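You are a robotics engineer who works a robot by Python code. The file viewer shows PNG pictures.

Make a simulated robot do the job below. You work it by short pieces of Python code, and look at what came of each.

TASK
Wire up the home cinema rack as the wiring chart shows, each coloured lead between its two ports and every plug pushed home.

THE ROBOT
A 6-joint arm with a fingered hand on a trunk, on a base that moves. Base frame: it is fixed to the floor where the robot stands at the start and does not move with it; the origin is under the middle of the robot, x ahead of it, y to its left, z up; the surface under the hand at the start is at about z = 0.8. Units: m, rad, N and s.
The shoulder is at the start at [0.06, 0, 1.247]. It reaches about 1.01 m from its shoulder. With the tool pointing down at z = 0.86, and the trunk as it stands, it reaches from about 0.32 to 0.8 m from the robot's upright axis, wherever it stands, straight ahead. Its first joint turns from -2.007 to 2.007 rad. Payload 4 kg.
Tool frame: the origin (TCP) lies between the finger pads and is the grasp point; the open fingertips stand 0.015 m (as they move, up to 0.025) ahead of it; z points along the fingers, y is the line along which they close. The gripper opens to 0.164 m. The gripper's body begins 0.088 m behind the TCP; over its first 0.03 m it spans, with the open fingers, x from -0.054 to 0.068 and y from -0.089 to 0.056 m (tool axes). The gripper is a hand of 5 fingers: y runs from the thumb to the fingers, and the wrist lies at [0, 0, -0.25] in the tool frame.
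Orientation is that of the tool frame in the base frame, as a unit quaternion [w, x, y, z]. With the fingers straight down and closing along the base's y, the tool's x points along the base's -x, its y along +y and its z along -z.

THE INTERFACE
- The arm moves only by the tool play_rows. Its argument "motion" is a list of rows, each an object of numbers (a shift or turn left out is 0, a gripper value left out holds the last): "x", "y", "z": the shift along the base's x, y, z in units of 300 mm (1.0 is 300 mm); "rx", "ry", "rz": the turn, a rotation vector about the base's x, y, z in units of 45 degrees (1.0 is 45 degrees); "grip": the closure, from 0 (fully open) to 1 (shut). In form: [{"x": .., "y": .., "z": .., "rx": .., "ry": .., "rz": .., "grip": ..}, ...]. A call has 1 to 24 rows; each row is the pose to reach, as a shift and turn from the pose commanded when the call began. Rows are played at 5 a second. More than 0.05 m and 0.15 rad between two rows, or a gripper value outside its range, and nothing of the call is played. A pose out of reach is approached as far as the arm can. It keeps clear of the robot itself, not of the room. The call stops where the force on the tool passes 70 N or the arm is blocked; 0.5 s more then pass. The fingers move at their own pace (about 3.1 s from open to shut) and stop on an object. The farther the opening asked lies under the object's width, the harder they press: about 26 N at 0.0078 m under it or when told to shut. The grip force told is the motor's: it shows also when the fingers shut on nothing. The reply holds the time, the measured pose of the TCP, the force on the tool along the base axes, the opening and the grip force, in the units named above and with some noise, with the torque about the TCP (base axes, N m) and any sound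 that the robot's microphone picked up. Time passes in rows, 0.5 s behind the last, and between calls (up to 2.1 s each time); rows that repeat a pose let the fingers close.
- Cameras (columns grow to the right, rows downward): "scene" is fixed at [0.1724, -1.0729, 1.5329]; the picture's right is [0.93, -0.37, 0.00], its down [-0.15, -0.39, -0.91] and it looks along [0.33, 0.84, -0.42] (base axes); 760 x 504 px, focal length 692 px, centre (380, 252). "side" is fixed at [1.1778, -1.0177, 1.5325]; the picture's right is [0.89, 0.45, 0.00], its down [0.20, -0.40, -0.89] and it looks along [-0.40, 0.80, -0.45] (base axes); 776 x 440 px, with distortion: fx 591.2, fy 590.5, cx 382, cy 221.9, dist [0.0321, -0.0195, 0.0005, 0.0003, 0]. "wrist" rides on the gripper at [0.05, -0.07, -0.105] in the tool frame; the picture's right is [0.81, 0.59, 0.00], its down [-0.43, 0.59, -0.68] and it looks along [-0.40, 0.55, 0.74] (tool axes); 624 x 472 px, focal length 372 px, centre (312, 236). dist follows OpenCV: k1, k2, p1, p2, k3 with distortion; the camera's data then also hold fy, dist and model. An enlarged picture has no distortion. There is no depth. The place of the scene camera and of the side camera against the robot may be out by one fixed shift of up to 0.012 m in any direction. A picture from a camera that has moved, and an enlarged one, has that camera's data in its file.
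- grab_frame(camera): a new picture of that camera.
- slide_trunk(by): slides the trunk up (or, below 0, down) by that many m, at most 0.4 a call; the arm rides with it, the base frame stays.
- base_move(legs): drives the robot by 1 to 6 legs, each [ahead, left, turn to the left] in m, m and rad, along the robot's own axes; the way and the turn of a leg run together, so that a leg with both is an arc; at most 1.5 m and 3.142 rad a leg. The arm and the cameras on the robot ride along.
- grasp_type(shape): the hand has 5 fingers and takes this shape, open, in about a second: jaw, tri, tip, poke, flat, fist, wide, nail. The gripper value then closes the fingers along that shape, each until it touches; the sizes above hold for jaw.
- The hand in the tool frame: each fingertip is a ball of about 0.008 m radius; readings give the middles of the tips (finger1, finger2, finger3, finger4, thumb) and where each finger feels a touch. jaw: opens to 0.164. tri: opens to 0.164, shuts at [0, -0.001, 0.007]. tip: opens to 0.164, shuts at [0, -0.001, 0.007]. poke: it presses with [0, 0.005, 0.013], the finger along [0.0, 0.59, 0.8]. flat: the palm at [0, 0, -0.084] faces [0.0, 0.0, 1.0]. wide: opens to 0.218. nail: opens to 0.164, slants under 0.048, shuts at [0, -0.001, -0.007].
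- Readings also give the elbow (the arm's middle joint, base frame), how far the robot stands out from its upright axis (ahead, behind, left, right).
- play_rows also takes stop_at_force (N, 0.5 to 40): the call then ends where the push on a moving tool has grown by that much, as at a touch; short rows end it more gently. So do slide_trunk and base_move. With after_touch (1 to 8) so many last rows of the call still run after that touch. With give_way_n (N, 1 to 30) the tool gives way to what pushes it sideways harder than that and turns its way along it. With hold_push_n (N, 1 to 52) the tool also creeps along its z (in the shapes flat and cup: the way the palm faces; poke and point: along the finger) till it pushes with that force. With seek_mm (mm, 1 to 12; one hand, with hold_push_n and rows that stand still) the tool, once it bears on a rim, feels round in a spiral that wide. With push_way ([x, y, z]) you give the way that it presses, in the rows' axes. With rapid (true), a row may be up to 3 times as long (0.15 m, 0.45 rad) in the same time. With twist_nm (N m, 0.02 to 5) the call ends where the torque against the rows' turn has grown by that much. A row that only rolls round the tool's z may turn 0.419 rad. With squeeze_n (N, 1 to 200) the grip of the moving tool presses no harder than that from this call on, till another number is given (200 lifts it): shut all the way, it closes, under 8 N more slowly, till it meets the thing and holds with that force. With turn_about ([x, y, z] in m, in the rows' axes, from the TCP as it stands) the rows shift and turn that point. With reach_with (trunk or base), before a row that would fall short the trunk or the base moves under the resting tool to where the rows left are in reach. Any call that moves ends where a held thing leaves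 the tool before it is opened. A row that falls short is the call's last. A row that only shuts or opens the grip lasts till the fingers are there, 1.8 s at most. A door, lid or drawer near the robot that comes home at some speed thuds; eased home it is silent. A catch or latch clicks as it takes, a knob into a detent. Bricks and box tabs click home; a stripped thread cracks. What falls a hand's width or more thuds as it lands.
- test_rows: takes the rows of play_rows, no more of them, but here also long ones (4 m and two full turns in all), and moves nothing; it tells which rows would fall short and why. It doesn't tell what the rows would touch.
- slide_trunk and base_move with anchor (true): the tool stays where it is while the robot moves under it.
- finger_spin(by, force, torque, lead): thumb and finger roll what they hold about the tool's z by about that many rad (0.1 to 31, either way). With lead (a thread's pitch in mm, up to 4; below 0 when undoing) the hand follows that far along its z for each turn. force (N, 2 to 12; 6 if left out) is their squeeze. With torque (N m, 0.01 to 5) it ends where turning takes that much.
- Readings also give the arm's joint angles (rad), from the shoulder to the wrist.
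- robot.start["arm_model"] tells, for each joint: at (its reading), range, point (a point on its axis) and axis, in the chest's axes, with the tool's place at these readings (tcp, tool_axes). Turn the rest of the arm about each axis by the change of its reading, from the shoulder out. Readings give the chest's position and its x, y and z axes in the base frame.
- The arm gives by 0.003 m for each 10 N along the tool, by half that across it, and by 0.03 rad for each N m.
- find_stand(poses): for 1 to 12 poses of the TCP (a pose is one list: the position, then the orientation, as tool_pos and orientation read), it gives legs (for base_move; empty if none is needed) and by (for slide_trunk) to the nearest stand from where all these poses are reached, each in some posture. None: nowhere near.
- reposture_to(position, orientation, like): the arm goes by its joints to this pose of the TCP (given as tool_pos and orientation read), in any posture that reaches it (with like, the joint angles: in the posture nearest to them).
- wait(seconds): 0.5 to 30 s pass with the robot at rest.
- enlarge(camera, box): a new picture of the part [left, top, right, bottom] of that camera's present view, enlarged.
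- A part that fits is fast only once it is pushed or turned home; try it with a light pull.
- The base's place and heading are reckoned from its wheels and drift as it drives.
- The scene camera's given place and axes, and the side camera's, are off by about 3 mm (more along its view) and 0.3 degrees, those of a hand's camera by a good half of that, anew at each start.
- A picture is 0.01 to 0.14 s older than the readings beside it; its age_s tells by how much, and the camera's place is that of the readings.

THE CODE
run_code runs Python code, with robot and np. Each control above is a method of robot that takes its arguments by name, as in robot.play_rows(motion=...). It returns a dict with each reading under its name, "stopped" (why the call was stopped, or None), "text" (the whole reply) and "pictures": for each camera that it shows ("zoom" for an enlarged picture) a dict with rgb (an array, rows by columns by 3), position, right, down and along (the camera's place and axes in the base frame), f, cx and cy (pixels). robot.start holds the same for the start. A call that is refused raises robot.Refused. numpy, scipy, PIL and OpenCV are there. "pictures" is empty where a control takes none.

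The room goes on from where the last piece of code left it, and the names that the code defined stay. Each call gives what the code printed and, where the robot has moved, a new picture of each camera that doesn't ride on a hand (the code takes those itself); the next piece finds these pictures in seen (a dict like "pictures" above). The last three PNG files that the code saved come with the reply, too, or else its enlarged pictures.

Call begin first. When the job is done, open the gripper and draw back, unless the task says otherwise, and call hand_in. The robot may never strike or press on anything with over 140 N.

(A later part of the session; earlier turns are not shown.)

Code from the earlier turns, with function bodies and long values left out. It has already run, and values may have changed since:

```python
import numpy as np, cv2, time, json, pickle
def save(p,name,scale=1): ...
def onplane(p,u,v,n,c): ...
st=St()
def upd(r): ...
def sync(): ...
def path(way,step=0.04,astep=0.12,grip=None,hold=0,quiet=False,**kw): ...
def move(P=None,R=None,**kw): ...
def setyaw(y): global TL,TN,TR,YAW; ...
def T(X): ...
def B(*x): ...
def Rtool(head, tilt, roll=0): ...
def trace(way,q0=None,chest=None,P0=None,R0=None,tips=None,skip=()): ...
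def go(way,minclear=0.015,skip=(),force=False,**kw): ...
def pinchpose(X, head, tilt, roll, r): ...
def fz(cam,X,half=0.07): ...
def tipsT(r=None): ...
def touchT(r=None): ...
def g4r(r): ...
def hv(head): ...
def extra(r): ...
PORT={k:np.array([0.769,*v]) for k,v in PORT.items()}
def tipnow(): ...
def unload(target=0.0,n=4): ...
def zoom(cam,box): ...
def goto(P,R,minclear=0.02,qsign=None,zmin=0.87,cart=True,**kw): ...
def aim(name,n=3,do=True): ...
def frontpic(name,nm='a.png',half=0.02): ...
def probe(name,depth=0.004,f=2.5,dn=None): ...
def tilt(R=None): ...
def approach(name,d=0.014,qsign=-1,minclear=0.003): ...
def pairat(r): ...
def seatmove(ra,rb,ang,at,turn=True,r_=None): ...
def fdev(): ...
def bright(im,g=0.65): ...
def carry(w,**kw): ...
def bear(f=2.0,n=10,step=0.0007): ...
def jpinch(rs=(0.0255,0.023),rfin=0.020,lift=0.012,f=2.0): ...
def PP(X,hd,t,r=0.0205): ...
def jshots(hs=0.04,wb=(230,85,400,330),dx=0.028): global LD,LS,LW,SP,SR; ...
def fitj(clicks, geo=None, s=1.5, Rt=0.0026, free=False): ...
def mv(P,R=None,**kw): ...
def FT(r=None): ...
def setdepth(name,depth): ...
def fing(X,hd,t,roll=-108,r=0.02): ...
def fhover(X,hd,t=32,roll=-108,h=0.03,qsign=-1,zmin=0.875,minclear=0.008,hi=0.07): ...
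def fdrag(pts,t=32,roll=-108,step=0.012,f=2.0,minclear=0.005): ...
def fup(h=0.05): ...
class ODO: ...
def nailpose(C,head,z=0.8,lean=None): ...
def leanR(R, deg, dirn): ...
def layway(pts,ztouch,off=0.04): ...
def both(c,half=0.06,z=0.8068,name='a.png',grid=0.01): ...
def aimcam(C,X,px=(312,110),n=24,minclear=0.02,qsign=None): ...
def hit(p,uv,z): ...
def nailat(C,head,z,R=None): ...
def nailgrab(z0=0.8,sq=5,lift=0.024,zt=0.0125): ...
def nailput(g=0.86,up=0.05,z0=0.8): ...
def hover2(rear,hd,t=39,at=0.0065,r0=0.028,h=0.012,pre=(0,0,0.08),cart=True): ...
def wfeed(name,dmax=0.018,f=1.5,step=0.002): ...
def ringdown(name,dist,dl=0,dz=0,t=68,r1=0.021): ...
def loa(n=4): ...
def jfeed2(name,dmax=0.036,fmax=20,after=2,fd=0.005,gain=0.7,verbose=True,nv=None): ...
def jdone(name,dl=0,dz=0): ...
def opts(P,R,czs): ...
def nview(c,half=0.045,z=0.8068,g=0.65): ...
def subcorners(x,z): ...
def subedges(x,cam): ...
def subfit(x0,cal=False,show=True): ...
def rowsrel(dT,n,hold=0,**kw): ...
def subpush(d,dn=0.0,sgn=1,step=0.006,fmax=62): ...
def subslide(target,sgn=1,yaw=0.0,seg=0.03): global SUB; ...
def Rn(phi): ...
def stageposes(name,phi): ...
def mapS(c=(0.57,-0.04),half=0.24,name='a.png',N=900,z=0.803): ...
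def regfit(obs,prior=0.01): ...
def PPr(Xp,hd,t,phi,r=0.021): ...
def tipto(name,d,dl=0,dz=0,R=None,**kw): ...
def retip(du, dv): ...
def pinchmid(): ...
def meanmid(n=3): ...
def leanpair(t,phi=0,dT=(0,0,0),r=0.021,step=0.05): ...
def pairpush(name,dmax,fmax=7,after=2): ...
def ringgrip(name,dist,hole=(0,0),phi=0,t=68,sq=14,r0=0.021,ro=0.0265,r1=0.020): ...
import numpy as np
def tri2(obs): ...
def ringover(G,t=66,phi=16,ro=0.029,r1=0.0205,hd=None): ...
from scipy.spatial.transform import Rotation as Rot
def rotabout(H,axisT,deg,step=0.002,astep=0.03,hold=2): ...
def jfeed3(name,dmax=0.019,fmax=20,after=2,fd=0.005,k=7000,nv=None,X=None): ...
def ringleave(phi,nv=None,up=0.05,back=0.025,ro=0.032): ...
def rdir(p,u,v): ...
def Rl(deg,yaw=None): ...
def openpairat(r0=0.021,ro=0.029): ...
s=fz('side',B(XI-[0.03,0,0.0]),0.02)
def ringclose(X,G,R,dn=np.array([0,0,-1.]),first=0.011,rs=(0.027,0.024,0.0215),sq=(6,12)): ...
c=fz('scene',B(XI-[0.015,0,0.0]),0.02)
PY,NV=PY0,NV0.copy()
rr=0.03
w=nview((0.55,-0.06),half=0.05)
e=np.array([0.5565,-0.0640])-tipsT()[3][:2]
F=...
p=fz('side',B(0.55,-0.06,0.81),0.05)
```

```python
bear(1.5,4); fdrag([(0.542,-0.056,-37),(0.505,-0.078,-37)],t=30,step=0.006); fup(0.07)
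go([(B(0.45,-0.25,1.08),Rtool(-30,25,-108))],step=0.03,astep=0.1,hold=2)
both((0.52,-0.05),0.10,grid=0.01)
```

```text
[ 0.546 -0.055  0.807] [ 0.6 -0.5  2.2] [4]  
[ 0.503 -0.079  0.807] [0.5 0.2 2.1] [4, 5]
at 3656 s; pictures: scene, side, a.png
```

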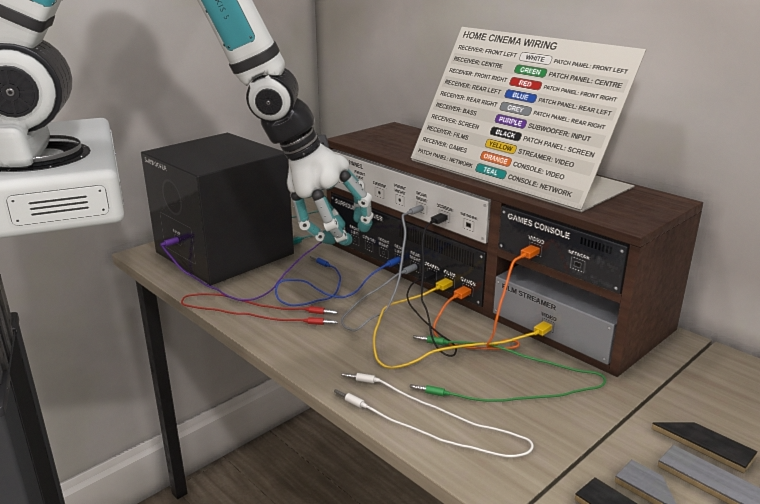

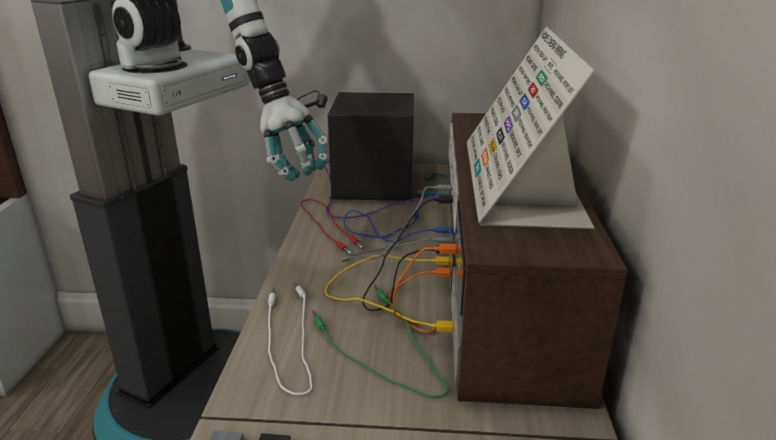

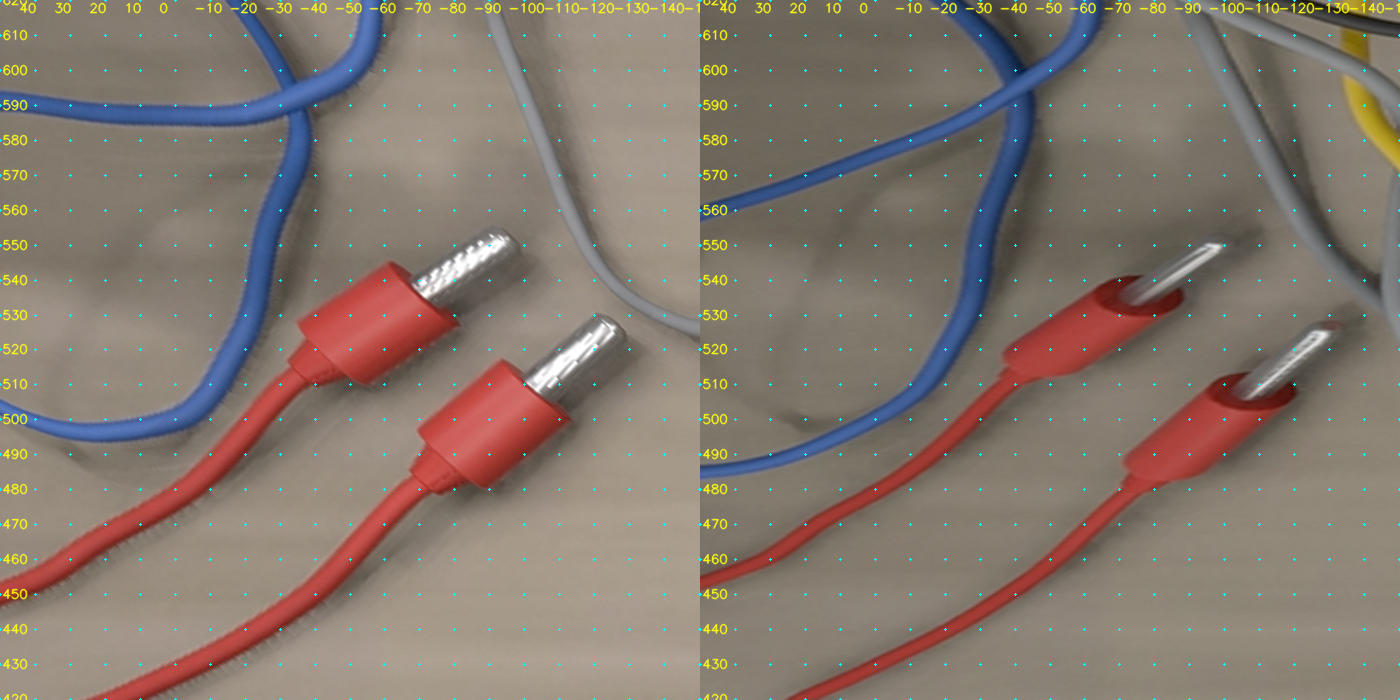

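```python
both((0.68,0.10),0.07,grid=0.01)
for hd,t in ((95,30),(95,36),(80,33),(70,33)):
    P,R=pinchpose(B(0.684,0.108,0.808),hd,t,-72,0.028); print(hd,t); opts(P,R,(1.34,))
```

```text
95 30
1.34 [(0.57, [-0.42, 1.48, 0.0, 0.99, 0.73, 0.85, -0.28], {'sub': (0.027, 'knuckle'), 'rack': (0.011, 'wrist'), 'chart': (0.063, 'wrist'), 'pl_pRR': (0.07, 'wrist'), 'pl_rBASS': (-0.01, 'knuckle')}), (0.14, [-0.42, 1.48, 0.0, 0.99, -2.41, -0.85, 2.87], {'sub': (0.027, 'knuckle'), 'rack': (0.011, 'wrist'), 'chart': (0.063, 'wrist'), 'pl_pRR': (0.07, 'wrist'), 'pl_rBASS': (-0.011, 'knuckle')})]
95 36
1.34 [(0.48, [-0.38, 1.52, 0.0, 0.94, 0.82, 0.93, -0.36], {'sub': (0.035, 'knuckle'), 'rack': (0.008, 'wrist'), 'chart': (0.05, 'wrist'), 'pl_pRR': (0.042, 'wrist'), 'pl_rBASS': (-0.005, 'knuckle')}), (0.22, [-0.38, 1.52, 0.0, 0.94, -2.32, -0.93, 2.78], {'sub': (0.035, 'knuckle'), 'rack': (0.008, 'wrist'), 'chart': (0.05, 'wrist'), 'pl_pRR': (0.042, 'wrist'), 'pl_rBASS': (-0.005, 'knuckle')})]
80 33
1.34 [(0.71, [-0.4, 1.42, 0.0, 1.15, 0.97, 0.7, -0.29], {'sub': (0.034, 'cam'), 'rack': (0.014, 'knuckle'), 'pl_pRR': (0.067, 'wrist'), 'pl_rBASS': (0.007, 'knuckle')}), (0.15, [-0.4, 1.42, 0.0, 1.15, -2.17, -0.7, 2.85], {'sub': (0.034, 'cam'), 'rack': (0.014, 'knuckle'), 'pl_pRR': (0.067, 'wrist'), 'pl_rBASS': (0.007, 'knuckle')})]
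70 33
1.34 [(0.82, [-0.41, 1.38, 0.0, 1.25, 1.13, 0.59, -0.3], {'sub': (0.026, 'cam'), 'rack': (0.016, 'knuckle'), 'pl_rBASS': (0.011, 'tip')}), (0.16, [-0.41, 1.38, 0.0, 1.25, -2.01, -0.59, 2.84], {'sub': (0.026, 'cam'), 'rack': (0.016, 'knuckle'), 'pl_rBASS': (0.011, 'tip')})]
at 3656 s; pictures: a.png
```

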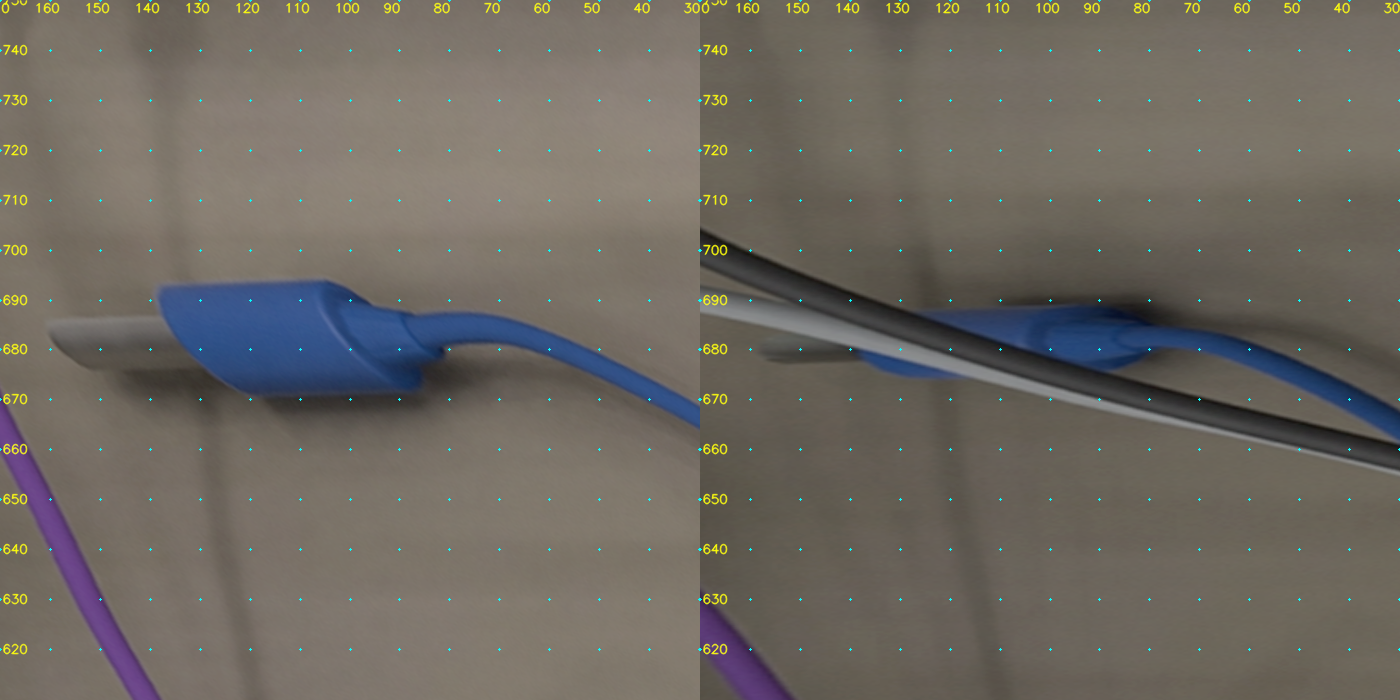

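```python
hover2((0.519,-0.047),-58,t=35)
```

```text
[ 0.521  -0.0515  0.8211] [-0.579, 1.155, 0.0, 1.923, 1.309, -0.59, 1.773]
at 3661 s; pictures: scene, side, a.png
```

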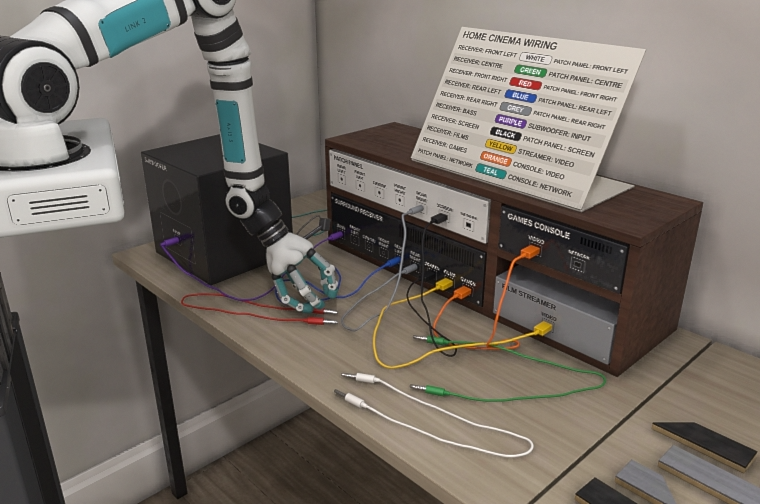

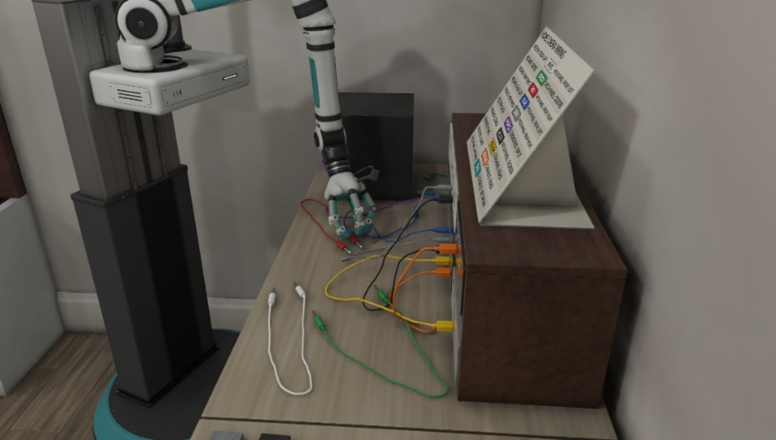

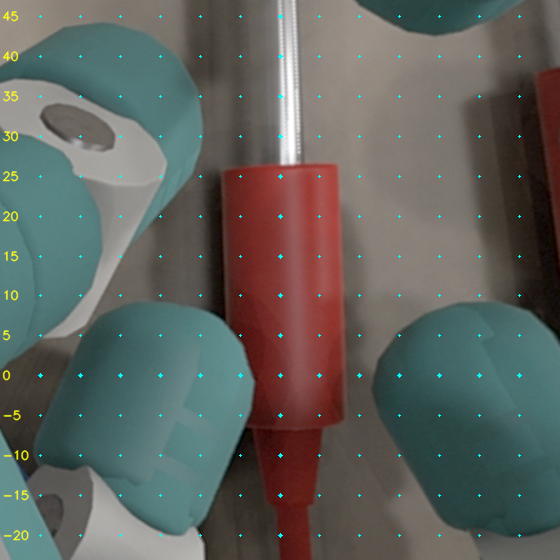

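```python
seatmove(-0.0062,-0.0008,1.5,0.0065); jpinch(rs=(0.0255,),rfin=0.021,lift=0.008)
X=PORT['rFR']
Wc=[PP((0.528,-0.053,0.85),-56,36,0.021),PP((0.58,-0.02,0.865),-25,38,0.021),PP((0.63,-0.008,0.86),-3,39,0.021),PP((X[0]-0.082,X[1],X[2]+0.003),PY,39,0.021)]
print(trace(Wc))
for p in Wc: carry([p],hold=1,step=0.01); print(FT().round(1),list(touchT()))
robot.wait(seconds=1); sync(); jshots(hs=0.045)
```

```text
[-0.6  0.7  4.7] [0.8086 0.8085] {3: [0.5078, -0.0598, 0.7995], 4: [0.5327, -0.0426, 0.8]}
0.0255 [ 0.3 -0.7  3.9] [0.8086 0.8095] {3: [0.507, -0.0583, 0.8008], 4: [0.5322, -0.0439, 0.8002]}
lift {3: [0.517, -0.0596, 0.8141], 4: [0.5287, -0.0515, 0.8147]} [[20.1, -6.4, 7.3], [13.9, 16.8, 7.0], [-11.9, 18.8, 7.2], [-20.9, -6.8, 7.0], [-0.2, -21.5, 6.9]]
{'q': array([-0.41,  1.17,  0.  ,  1.72,  0.03, -0.43,  1.87]), 'margin': 0.56, 'maxstep': 0.08, 'err': 0.0, 'clear': {'table': (0.025, 'tip'), 'rack': (0.04, 'knuckle'), 'pl_rRL': (0.025, 'tip')}}
[-0.1  0.7 -1.4] [3, 4]
[0.3 0.1 0.3] [3, 4]
[ 0.2 -0.3 -0.6] [3, 4]
[0.  0.1 0.1] [3, 4]
at 3682 s; pictures: scene, side, a.png
```

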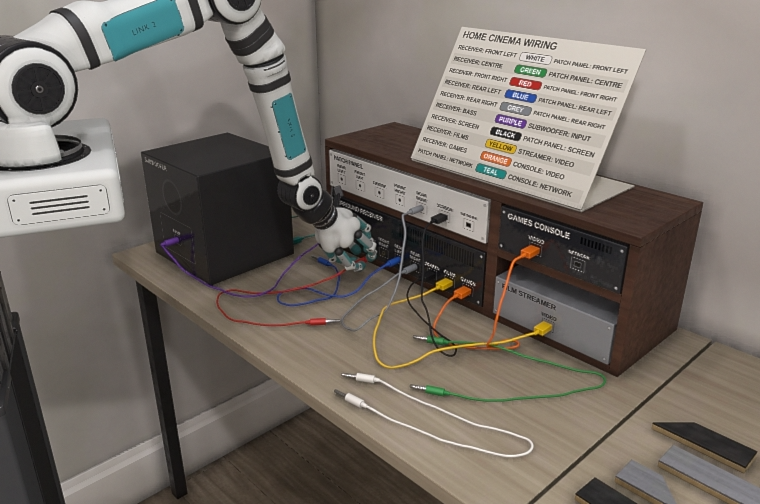

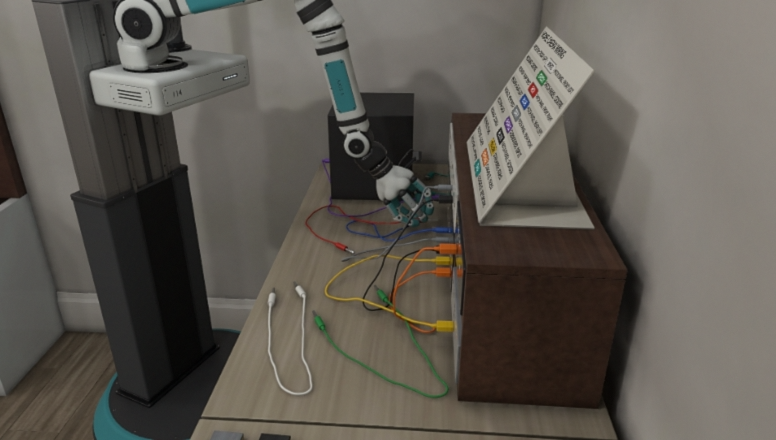

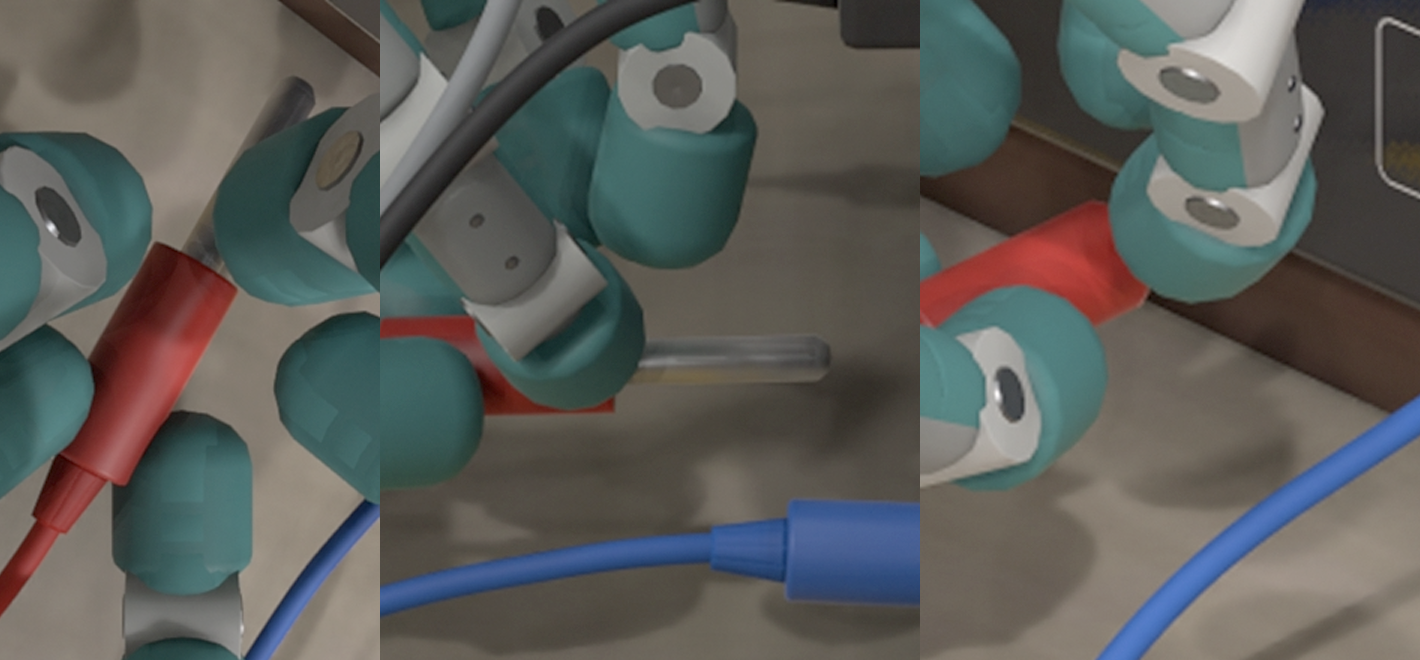

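```python
fitj({'w':{'T':(305,80),'f':(196,266),'r':(93,470),'e':(51,526)},'d':{'T':(832,358),'a':(660,362),'a2':(485,365.5)},'s':{'a':(1100,260.5)}})
approach('rFR',d=0.008); m=aim('rFR',n=2,do=False); frontpic('rFR')
```

```text
tip T [ 0.7409 -0.01    0.8492] tool [ 0.0261 -0.0088  0.0406] d [ 0.7846 -0.2375  0.5728] yaw,pitch [-0.9  4.2] sd [0.38 0.25 0.73] [0.3 0.3]
geo [30.  31.5 11. ] camshift [ 0.8  1.  -0.  -0. ] res 4.6 1.23 ins tilt 35.0
tips behind pin tip [24.3 34.9 55.8 55.6 36.9]
tilt 35.0 tip [-9.1  0.5  0.5]
aim dn,dl,dz [[7.6, -0.9, 0.2], [7.6, -0.9, 0.1]] score 0.42 size [27.88 22.13]
at 3684 s; pictures: scene, side, a.png
```

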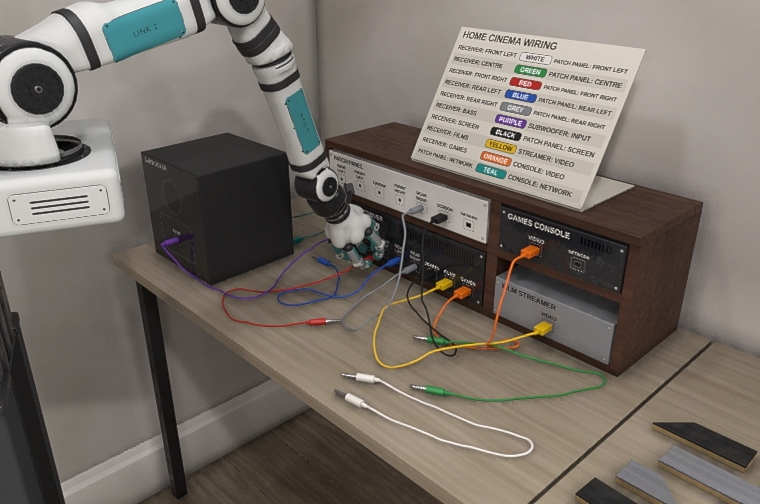

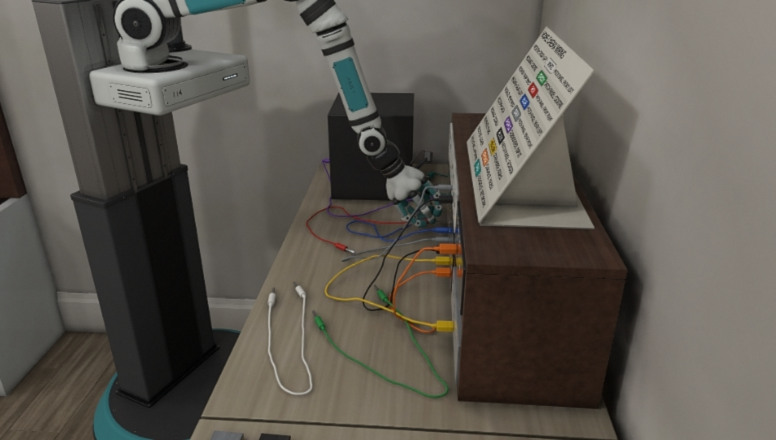

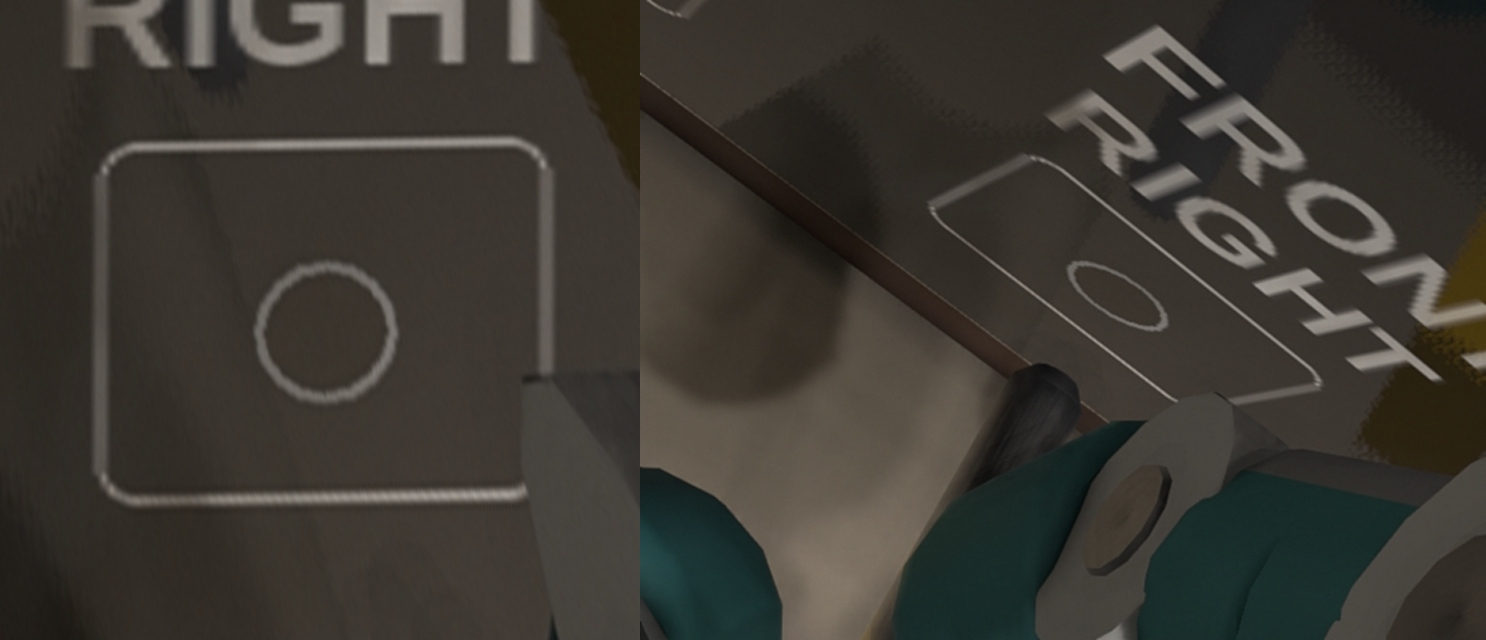

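```python
move(st.P+B(0,m[1],m[2]),hold=2,quiet=True)
ok=probe('rFR',0.005,f=1.2)
if ok:
    wfeed('rFR',0.011)
print(((tipsT()-X)*1000).round(1)); frontpic('rFR')
```

```text
-3.0 [ 0.3  0.2 -0.4] [] | -2.0 [-0.1  0.1  0. ] [] | -1.0 [0.2 0.  0.2] [] | -0.0 [-0.3 -0.1 -0.6] [] | 1.0 [-0.2  0.1 -0.2] [] | 2.0 [-0.   0.  -0.3] [] | 3.0 [-0.5 -0.2 -0.4] [] | 4.0 [ 0.1 -0.2  0.2] [] | 5.0 [-0.5 -0.1 -0.2] [] | free
5.6 [-0.3, -0.1, -0.6] [3, 4] | 8.1 [-0.4, 0.2, 0.0] [3, 4] | 8.7 [-1.2, 0.3, 0.2] [3, 4] | 9.8 [-2.0, 0.3, -0.0] [1, 3, 4]
[[-14.5  -1.2  22.6]
 [-25.  -21.4  14.8]
 [-45.7 -13.2   0.5]
 [-46.4  10.8   1.5]
 [-27.1  19.4  15.1]]
at 3695 s; pictures: scene, side, a.png
```

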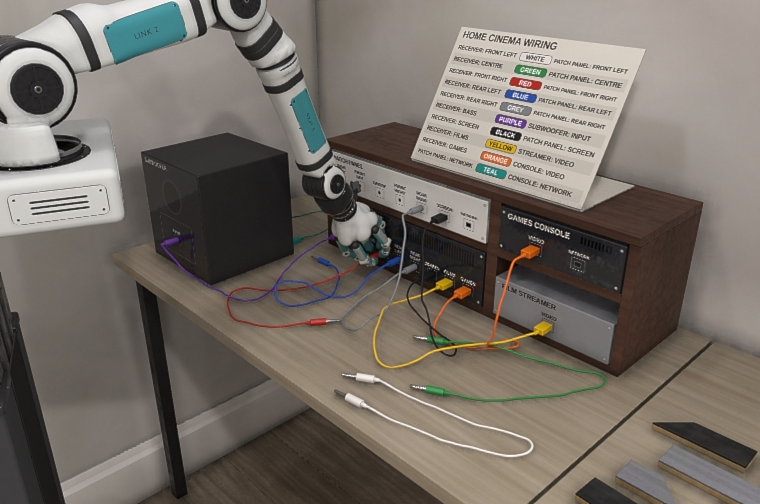

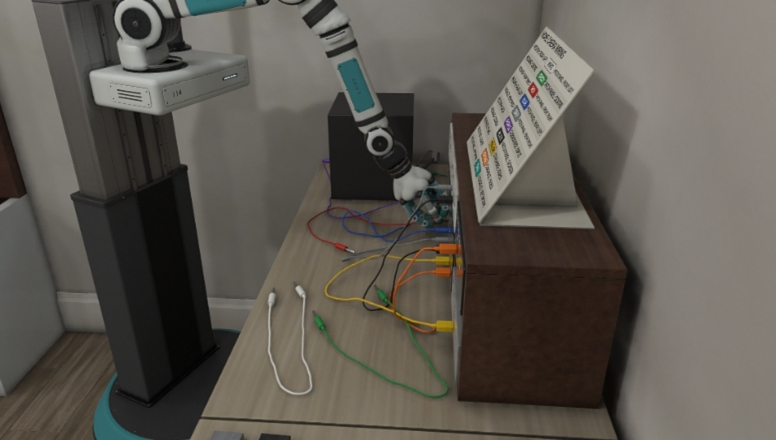

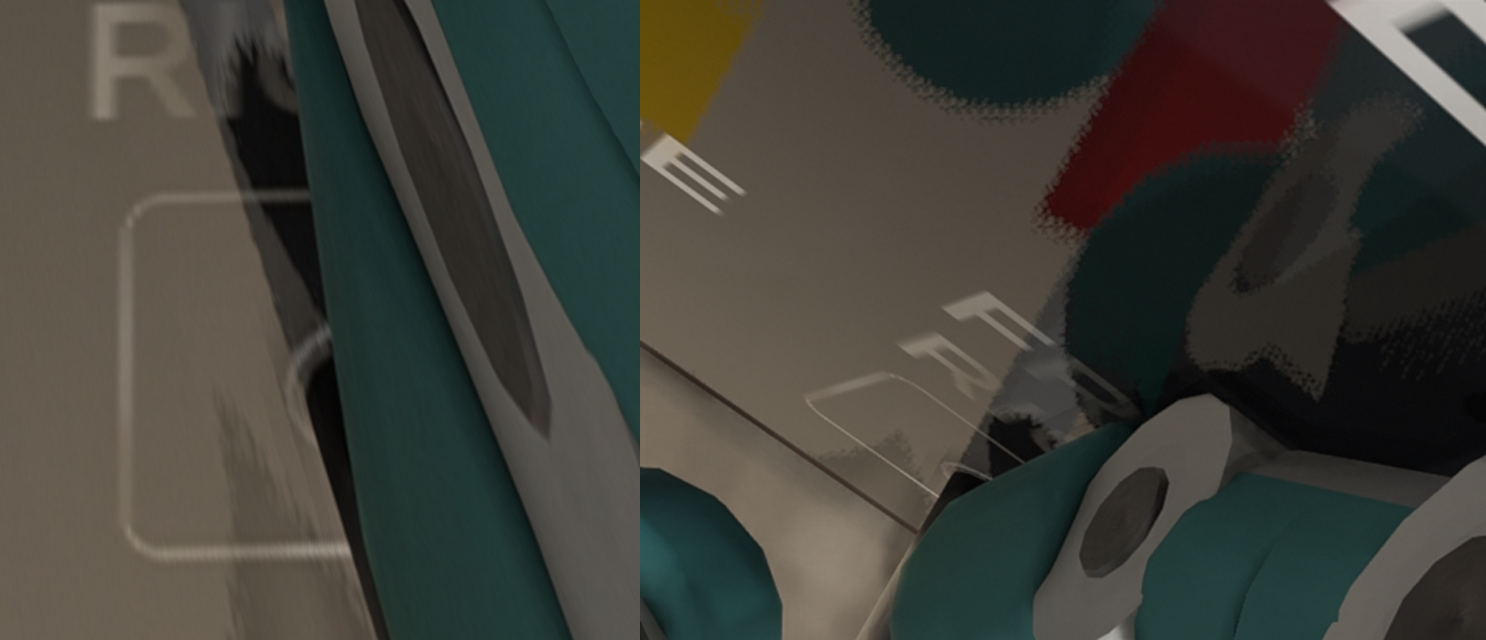

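```python
def openpairat(X,r0=0.021,ro=0.029):
    C0=st.P+st.R@pairat(r0)
    for r_ in (0.0235,0.026,ro):
        r=path([(C0-st.R@pairat(r_),st.R)],grip=g4r(r_),hold=1,quiet=True,step=0.003); print(r['stopped'] or '',FT().round(1),list(touchT()),end=' | ')
    print(((tipsT()-X)*1000).round(1).tolist())
def relT(X): return {k:((np.array(v)-X)*1000).round(1).tolist() for k,v in touchT().items()}
def look3(X,d=0.03):
    global w,c,s
    w=zoom('wrist',[170,130,400,304]); c=fz('scene',B(X-[d,0,0.0]),0.035); s=fz('side',B(X-[d,0,0.0]),0.02)
    im=np.hstack([cv2.resize(bright(p['rgb'],0.6),(int(p['rgb'].shape[1]*443/p['rgb'].shape[0]),443)) for p in (w,s)])
    save(im,'a.png'); save(bright(c['rgb'],0.6),'b.png')
def stage2(name,phi=0,dmax=0.0155,t2=66):
    X=PORT[name]
    leanpair(46,phi); leanpair(56,phi); print(relT(X))
    pairpush(name,dmax,fmax=5); print(relT(X)); print(unload(-1.0).round(1))
    leanpair(t2,phi); print(relT(X)); st.pc=np.mean([touchT()[k] for k in (3,4)],0)-X
    openpairat(X); look3(X)
stage2('rFR')
```

```text
0.88 {'rack': (0.002, 'knuckle'), 'pl_rRL': (0.015, 'tip')}
46 [-1.6  0.9 -0.1] {3: [0.7194, -0.0193, 0.8462], 4: [0.7205, -0.0054, 0.8459]} None
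0.62 {'rack': (0.01, 'tip'), 'pl_rRL': (0.017, 'tip')}
56 [-1.2  0.2 -0.2] {3: [0.7204, -0.0183, 0.846], 4: [0.7201, -0.0053, 0.8462]} None
{3: [-46.8, -8.5, 1.2], 4: [-47.1, 4.5, 1.4]}
9.3 [-2.4, 0.1, -0.8] [3, 4] | 11.8 [-3.2, 0.4, -0.2] [3, 4] | 12.2 [-4.0, 0.2, -0.0] [3, 4] | 12.3 [-5.8, -0.7, 1.0] [3, 4]
{3: [-42.2, -7.5, 0.6], 4: [-43.0, 5.9, 1.7]}
[-0.5 -0.1 -0. ]
0.37 {'rack': (0.015, 'tip'), 'pl_rRL': (0.019, 'tip')}
66 [0.3 0.3 0.4] {3: [0.7222, -0.0162, 0.8459], 4: [0.7212, -0.0034, 0.8454]} None
{3: [-45.0, -6.4, 1.1], 4: [-46.0, 6.4, 0.6]}
 [ 0.8  0.1 -0.4] [3, 4] |  [-0.6 -0.3  0.6] [3, 4] |  [ 0.8 -0.4  0. ] [] | [[-23.3, -0.4, 50.9], [-31.9, -29.1, 32.2], [-45.1, -16.8, 2.4], [-45.1, 16.6, 1.9], [-31.8, 26.4, 32.4]]
at 3707 s; pictures: scene, side, a.png, b.png
```

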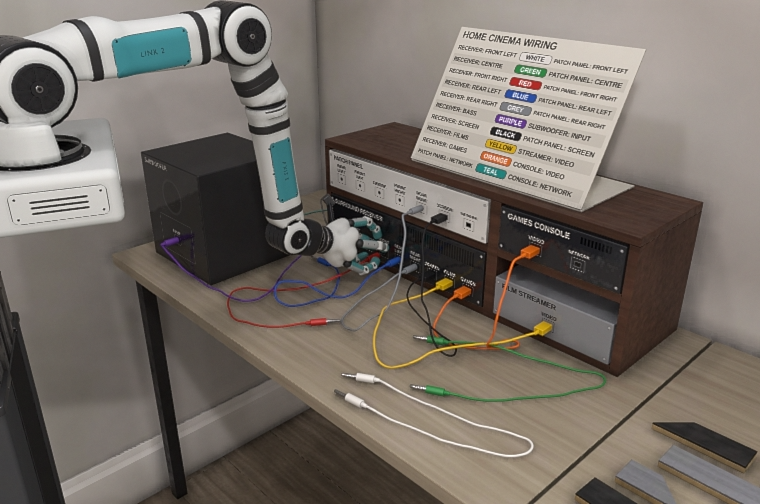

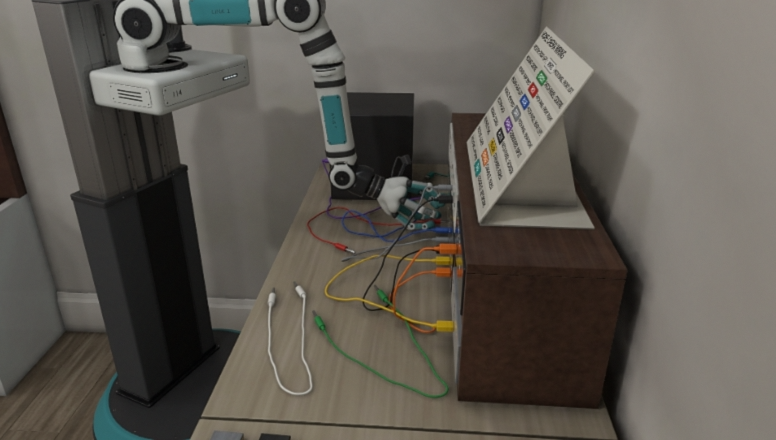

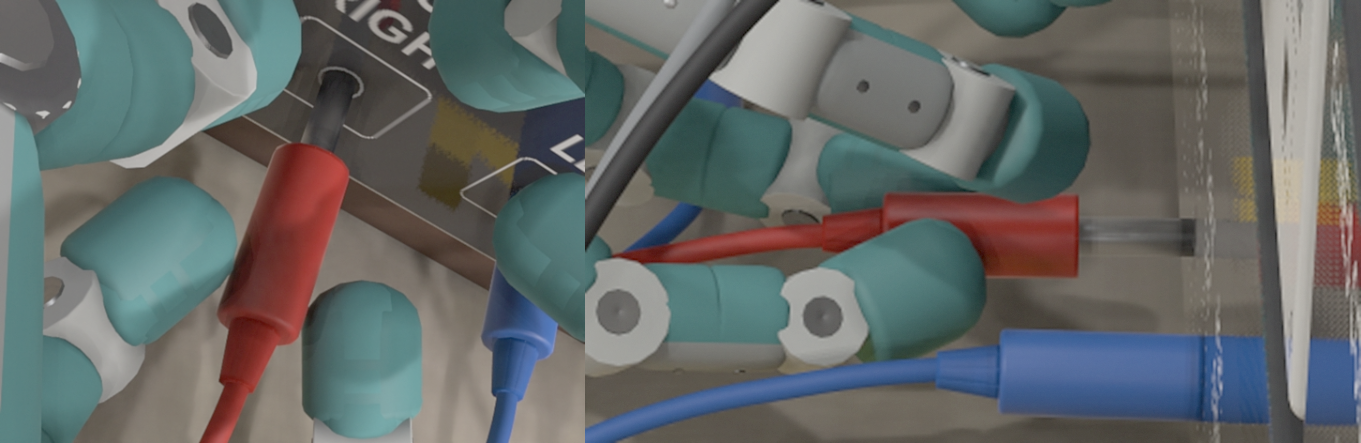

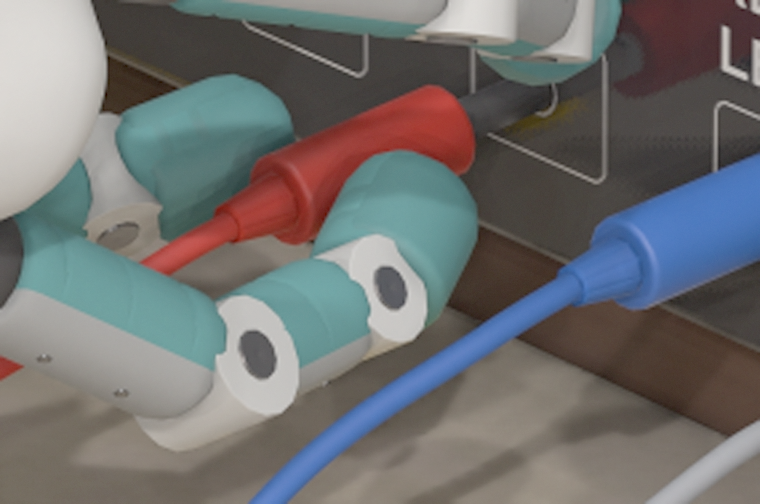

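```python
def rearof(X,uw,us):
    k=624/585; Xr=T(tri2([(w,uw[0]*k,uw[1]*k),(s,us[0]-585,us[1])]))-X; print('rear',(Xr*1000).round(1)); return Xr
Xr=rearof(X,(261,322),(884,235)); print((T(onplane(w,278,343,TN,X[0]-0.0505))-X)*1000)
G=X+[-0.0395,-0.0002,0.0002]
ringclose(X,G,st.R.copy())
r=upd(robot.play_rows(motion=[{'grip':1.0}]*3,squeeze_n=26)); st.f0=np.array(st.r['fingertips']); setdepth('rFR',0.011)
if len(touchT())>=4: ok=jfeed2('rFR',fmax=22)
print(relT(X)); look3(X,0.02)
```

```text
rear [-49.8  -0.   -2. ]
[-50.5      1.2571   1.1367]
[ 0.4 -0.3  0.1] []
[-0.2 -0.2  0.3] [] [[-46.3, -15.6, -8.4], [-47.4, 13.6, -9.2]]
[-0.1 -0.1 -0.1] [] [[-47.2, -13.2, -12.8], [-46.1, 14.1, -12.5]]
[-0.2 -0.2  0.2] [] [[-47.1, -11.9, -17.7], [-46.4, 15.3, -17.4]]
off [ 0.1 -2.1  0.1]
0.0099 5.8 [-0.3 -0.5  0.2] {1: [-32.6, 1.9, 7.3], 2: [-36.0, -6.4, 2.1], 3: [-42.6, -4.2, -5.8], 4: [-41.9, 5.2, -5.2], 5: [-38.4, 8.6, 2.0]}
0.0095 11.9 [ 0.5 -0.3  1.4] {1: [-33.0, 0.4, 6.6], 2: [-38.1, -6.6, 2.8], 3: [-43.8, -3.3, -5.4], 4: [-42.0, 5.2, -5.0], 5: [-38.5, 7.0, 2.3]}
11.0 [-1.0, -0.7, 3.9] [-0.03, 0.02] | 11.4 [-3.2, 0.0, 5.0] [-0.01, -0.04] | 12.8 [-4.1, -0.4, 5.3] [-0.05, -0.0] | 13.1 [-4.8, -1.3, 5.8] [-0.02, 0.0] | 14.3 [-5.3, -0.6, 6.1] [-0.06, 0.01] | 14.2 [-4.4, -0.6, 5.6] [-0.05, 0.01] | 14.7 [-4.5, -1.3, 5.6] [-0.03, 0.0] | 17.5 [-3.7, -0.8, 5.7] [-0.03, 0.03] | 18.3 [-4.1, -1.3, 5.4] [-0.05, 0.03] | 18.6 [-4.8, -1.5, 5.4] [-0.08, 0.04] | 19.6 [-6.9, -0.7, 7.2] [-0.05, 0.05] | 20.0 [-8.6, -1.2, 8.5] [-0.09, 0.04] | 21.3 [-9.4, -1.1, 8.7] [-0.05, 0.04] | 21.8 [-9.4, -1.0, 8.8] [-0.08, 0.08] | 22.1 [-10.0, 0.6, 9.7] [-0.12, -0.0] | 22.5 [-11.9, -0.2, 11.0] [-0.06, -0.0] limit fdev 1.9
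{1: [-19.6, -0.9, 7.7], 2: [-27.7, -8.0, 2.3], 3: [-33.4, -5.9, -6.0], 4: [-32.8, 3.4, -5.2], 5: [-28.2, 5.0, 1.5]}
at 3731 s; pictures: scene, side, a.png, b.png
```

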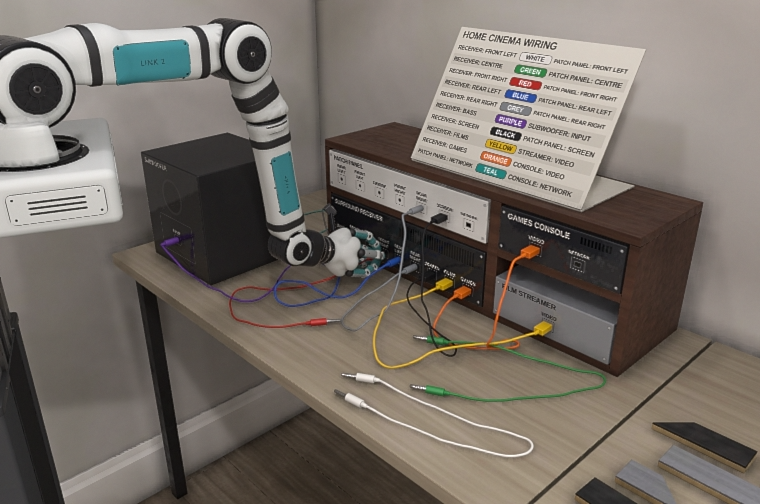

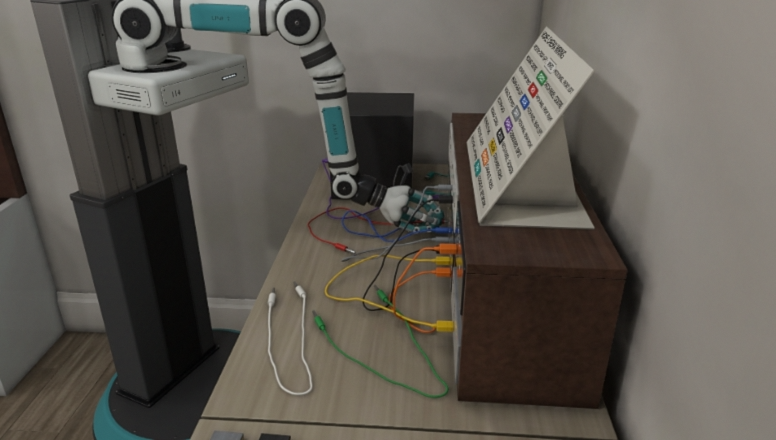

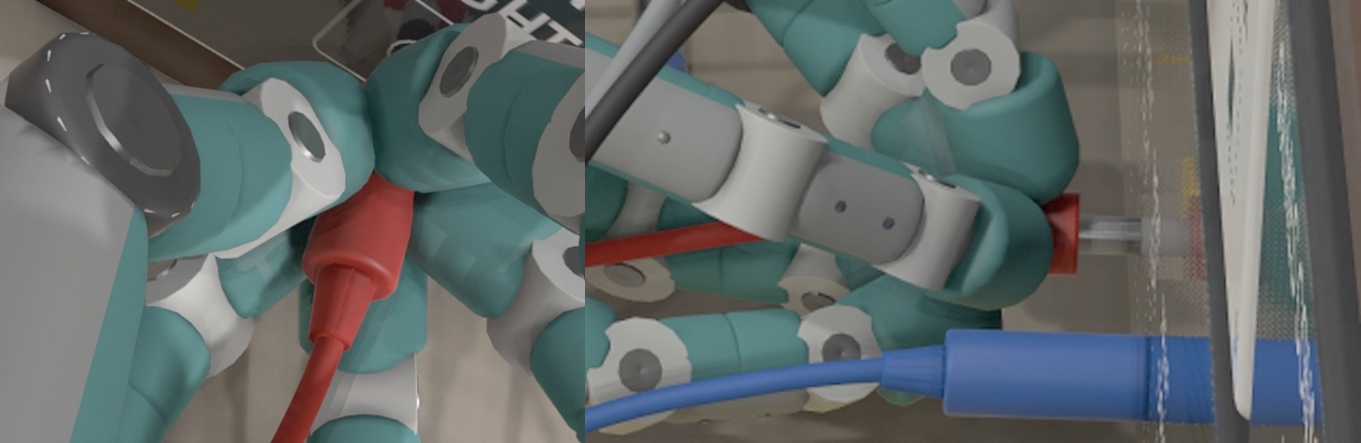

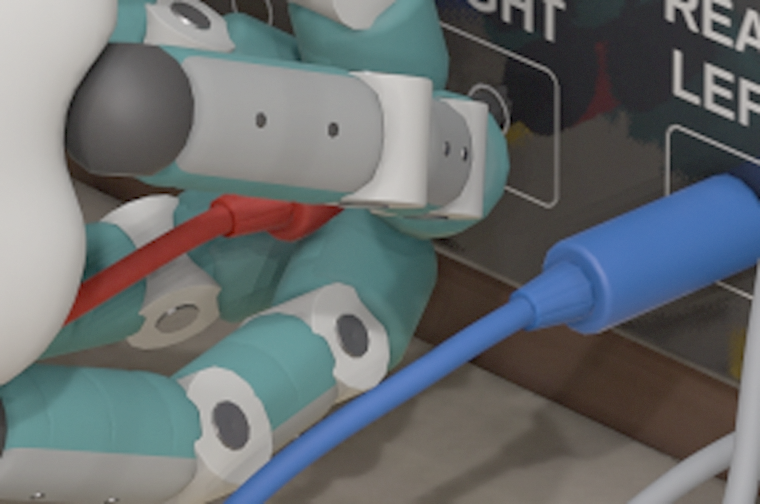

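```python
def jfeed4(name,dmax=0.038,fmax=22,after=2,fd=0.005,k=7000,kr=8.0,hd=0.008,n=60):
    X=PORT[name]; H=X+hv(PY)*hd; heard=None; o=[]; why=''
    def meas(r):
        F=T(r['mean force']); M=T(r['moment'])+np.cross(T(np.array(r['tool_pos']))-H,F); return F,M
    r=upd(robot.play_rows(motion=[{}]*2)); F,M=meas(r)
    for i in range(n):
        lat=np.clip(np.array([0,F[1],F[2]])/k,-0.0006,0.0006)*(np.abs([0,F[1],F[2]])>1.5)
        rv=np.clip(np.array([0,M[1],M[2]])/kr,-0.014,0.014)*(np.abs([0,M[1],M[2]])>0.05)
        s_=0.001 if (np.hypot(F[1],F[2])<3+0.25*abs(F[0]) and np.hypot(M[1],M[2])<0.16) else 0.0
        Q=Rot.from_rotvec(B(rv)).as_matrix(); C=B(H)
        r=path([(C+Q@(st.P-C)+NV*s_+B(lat),Q@st.R)],hold=2,quiet=True); F,M=meas(r); e=tipnow()-X; ex=extra(r)
        o.append('%.1f %s %s%s'%(e[0]*1000,F.round(1).tolist(),M[1:].round(2).tolist(),ex if ex else ''))
        if any('snap' in q or 'click' in q for q in ex) and heard is None: heard=i
        if heard is not None and i>=heard+after: why='snap'; break
        tp=[k_ for k_,v in touchT().items() if v[0]>X[0]-0.0022 and np.hypot(v[1]-X[1],v[2]-X[2])>0.0105]
        if tp: why='panel %s'%tp; break
        if -F[0]>fmax or e[0]>dmax or fdev()>fd or np.hypot(F[1],F[2])>13: why='limit fdev %.1f'%(fdev()*1000); break
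    print(' | '.join(o),why,'tilt',round(tilt(),1)); return heard is not None
ok=jfeed4('rFR'); print(relT(X)); look3(X,0.02)
```

```text
23.2 [-12.6, -0.3, 10.8] [-0.03, 0.04] | 23.2 [-11.2, -1.7, 9.1] [-0.09, 0.07] | 23.4 [-11.0, 0.1, 8.0] [-0.05, -0.02] | 23.6 [-9.1, 0.5, 6.6] [-0.02, -0.02] | 23.6 [-9.0, 0.5, 6.3] [-0.04, 0.02] | 23.6 [-8.2, 0.7, 5.2] [-0.06, -0.01] | 23.6 [-8.2, -0.4, 4.5] [-0.05, 0.01] | 22.3 [-8.9, 0.1, 3.5] [-0.03, -0.01] | 24.9 [-9.4, 0.3, 2.7] [-0.06, -0.03] | 25.4 [-9.8, -0.4, 2.3] [-0.11, 0.01] | 26.8 [-9.3, 0.0, 2.4] [-0.06, 0.05] | 27.4 [-9.0, 0.1, 2.4] [-0.05, -0.02] | 28.5 [-8.9, -0.1, 2.0] [0.01, -0.05] | 28.8 [-8.7, -0.2, 1.8] [-0.04, -0.02] | 29.7 [-9.4, -0.1, 1.4] [-0.08, -0.02] | 32.0 [-9.2, 0.3, 2.0] [-0.01, -0.04]['heard: snap'] | 31.9 [-9.3, 0.1, 1.2] [-0.06, -0.04] | 32.0 [-10.3, -1.2, 1.7] [-0.06, 0.02] snap tilt 70.5
{1: [-14.4, -0.3, 8.6], 2: [-17.6, -7.2, 4.2], 3: [-22.9, -4.8, -4.8], 4: [-23.4, 3.6, -3.7], 5: [-19.1, 5.4, 3.0]}
at 3752 s; pictures: scene, side, a.png, b.png
```

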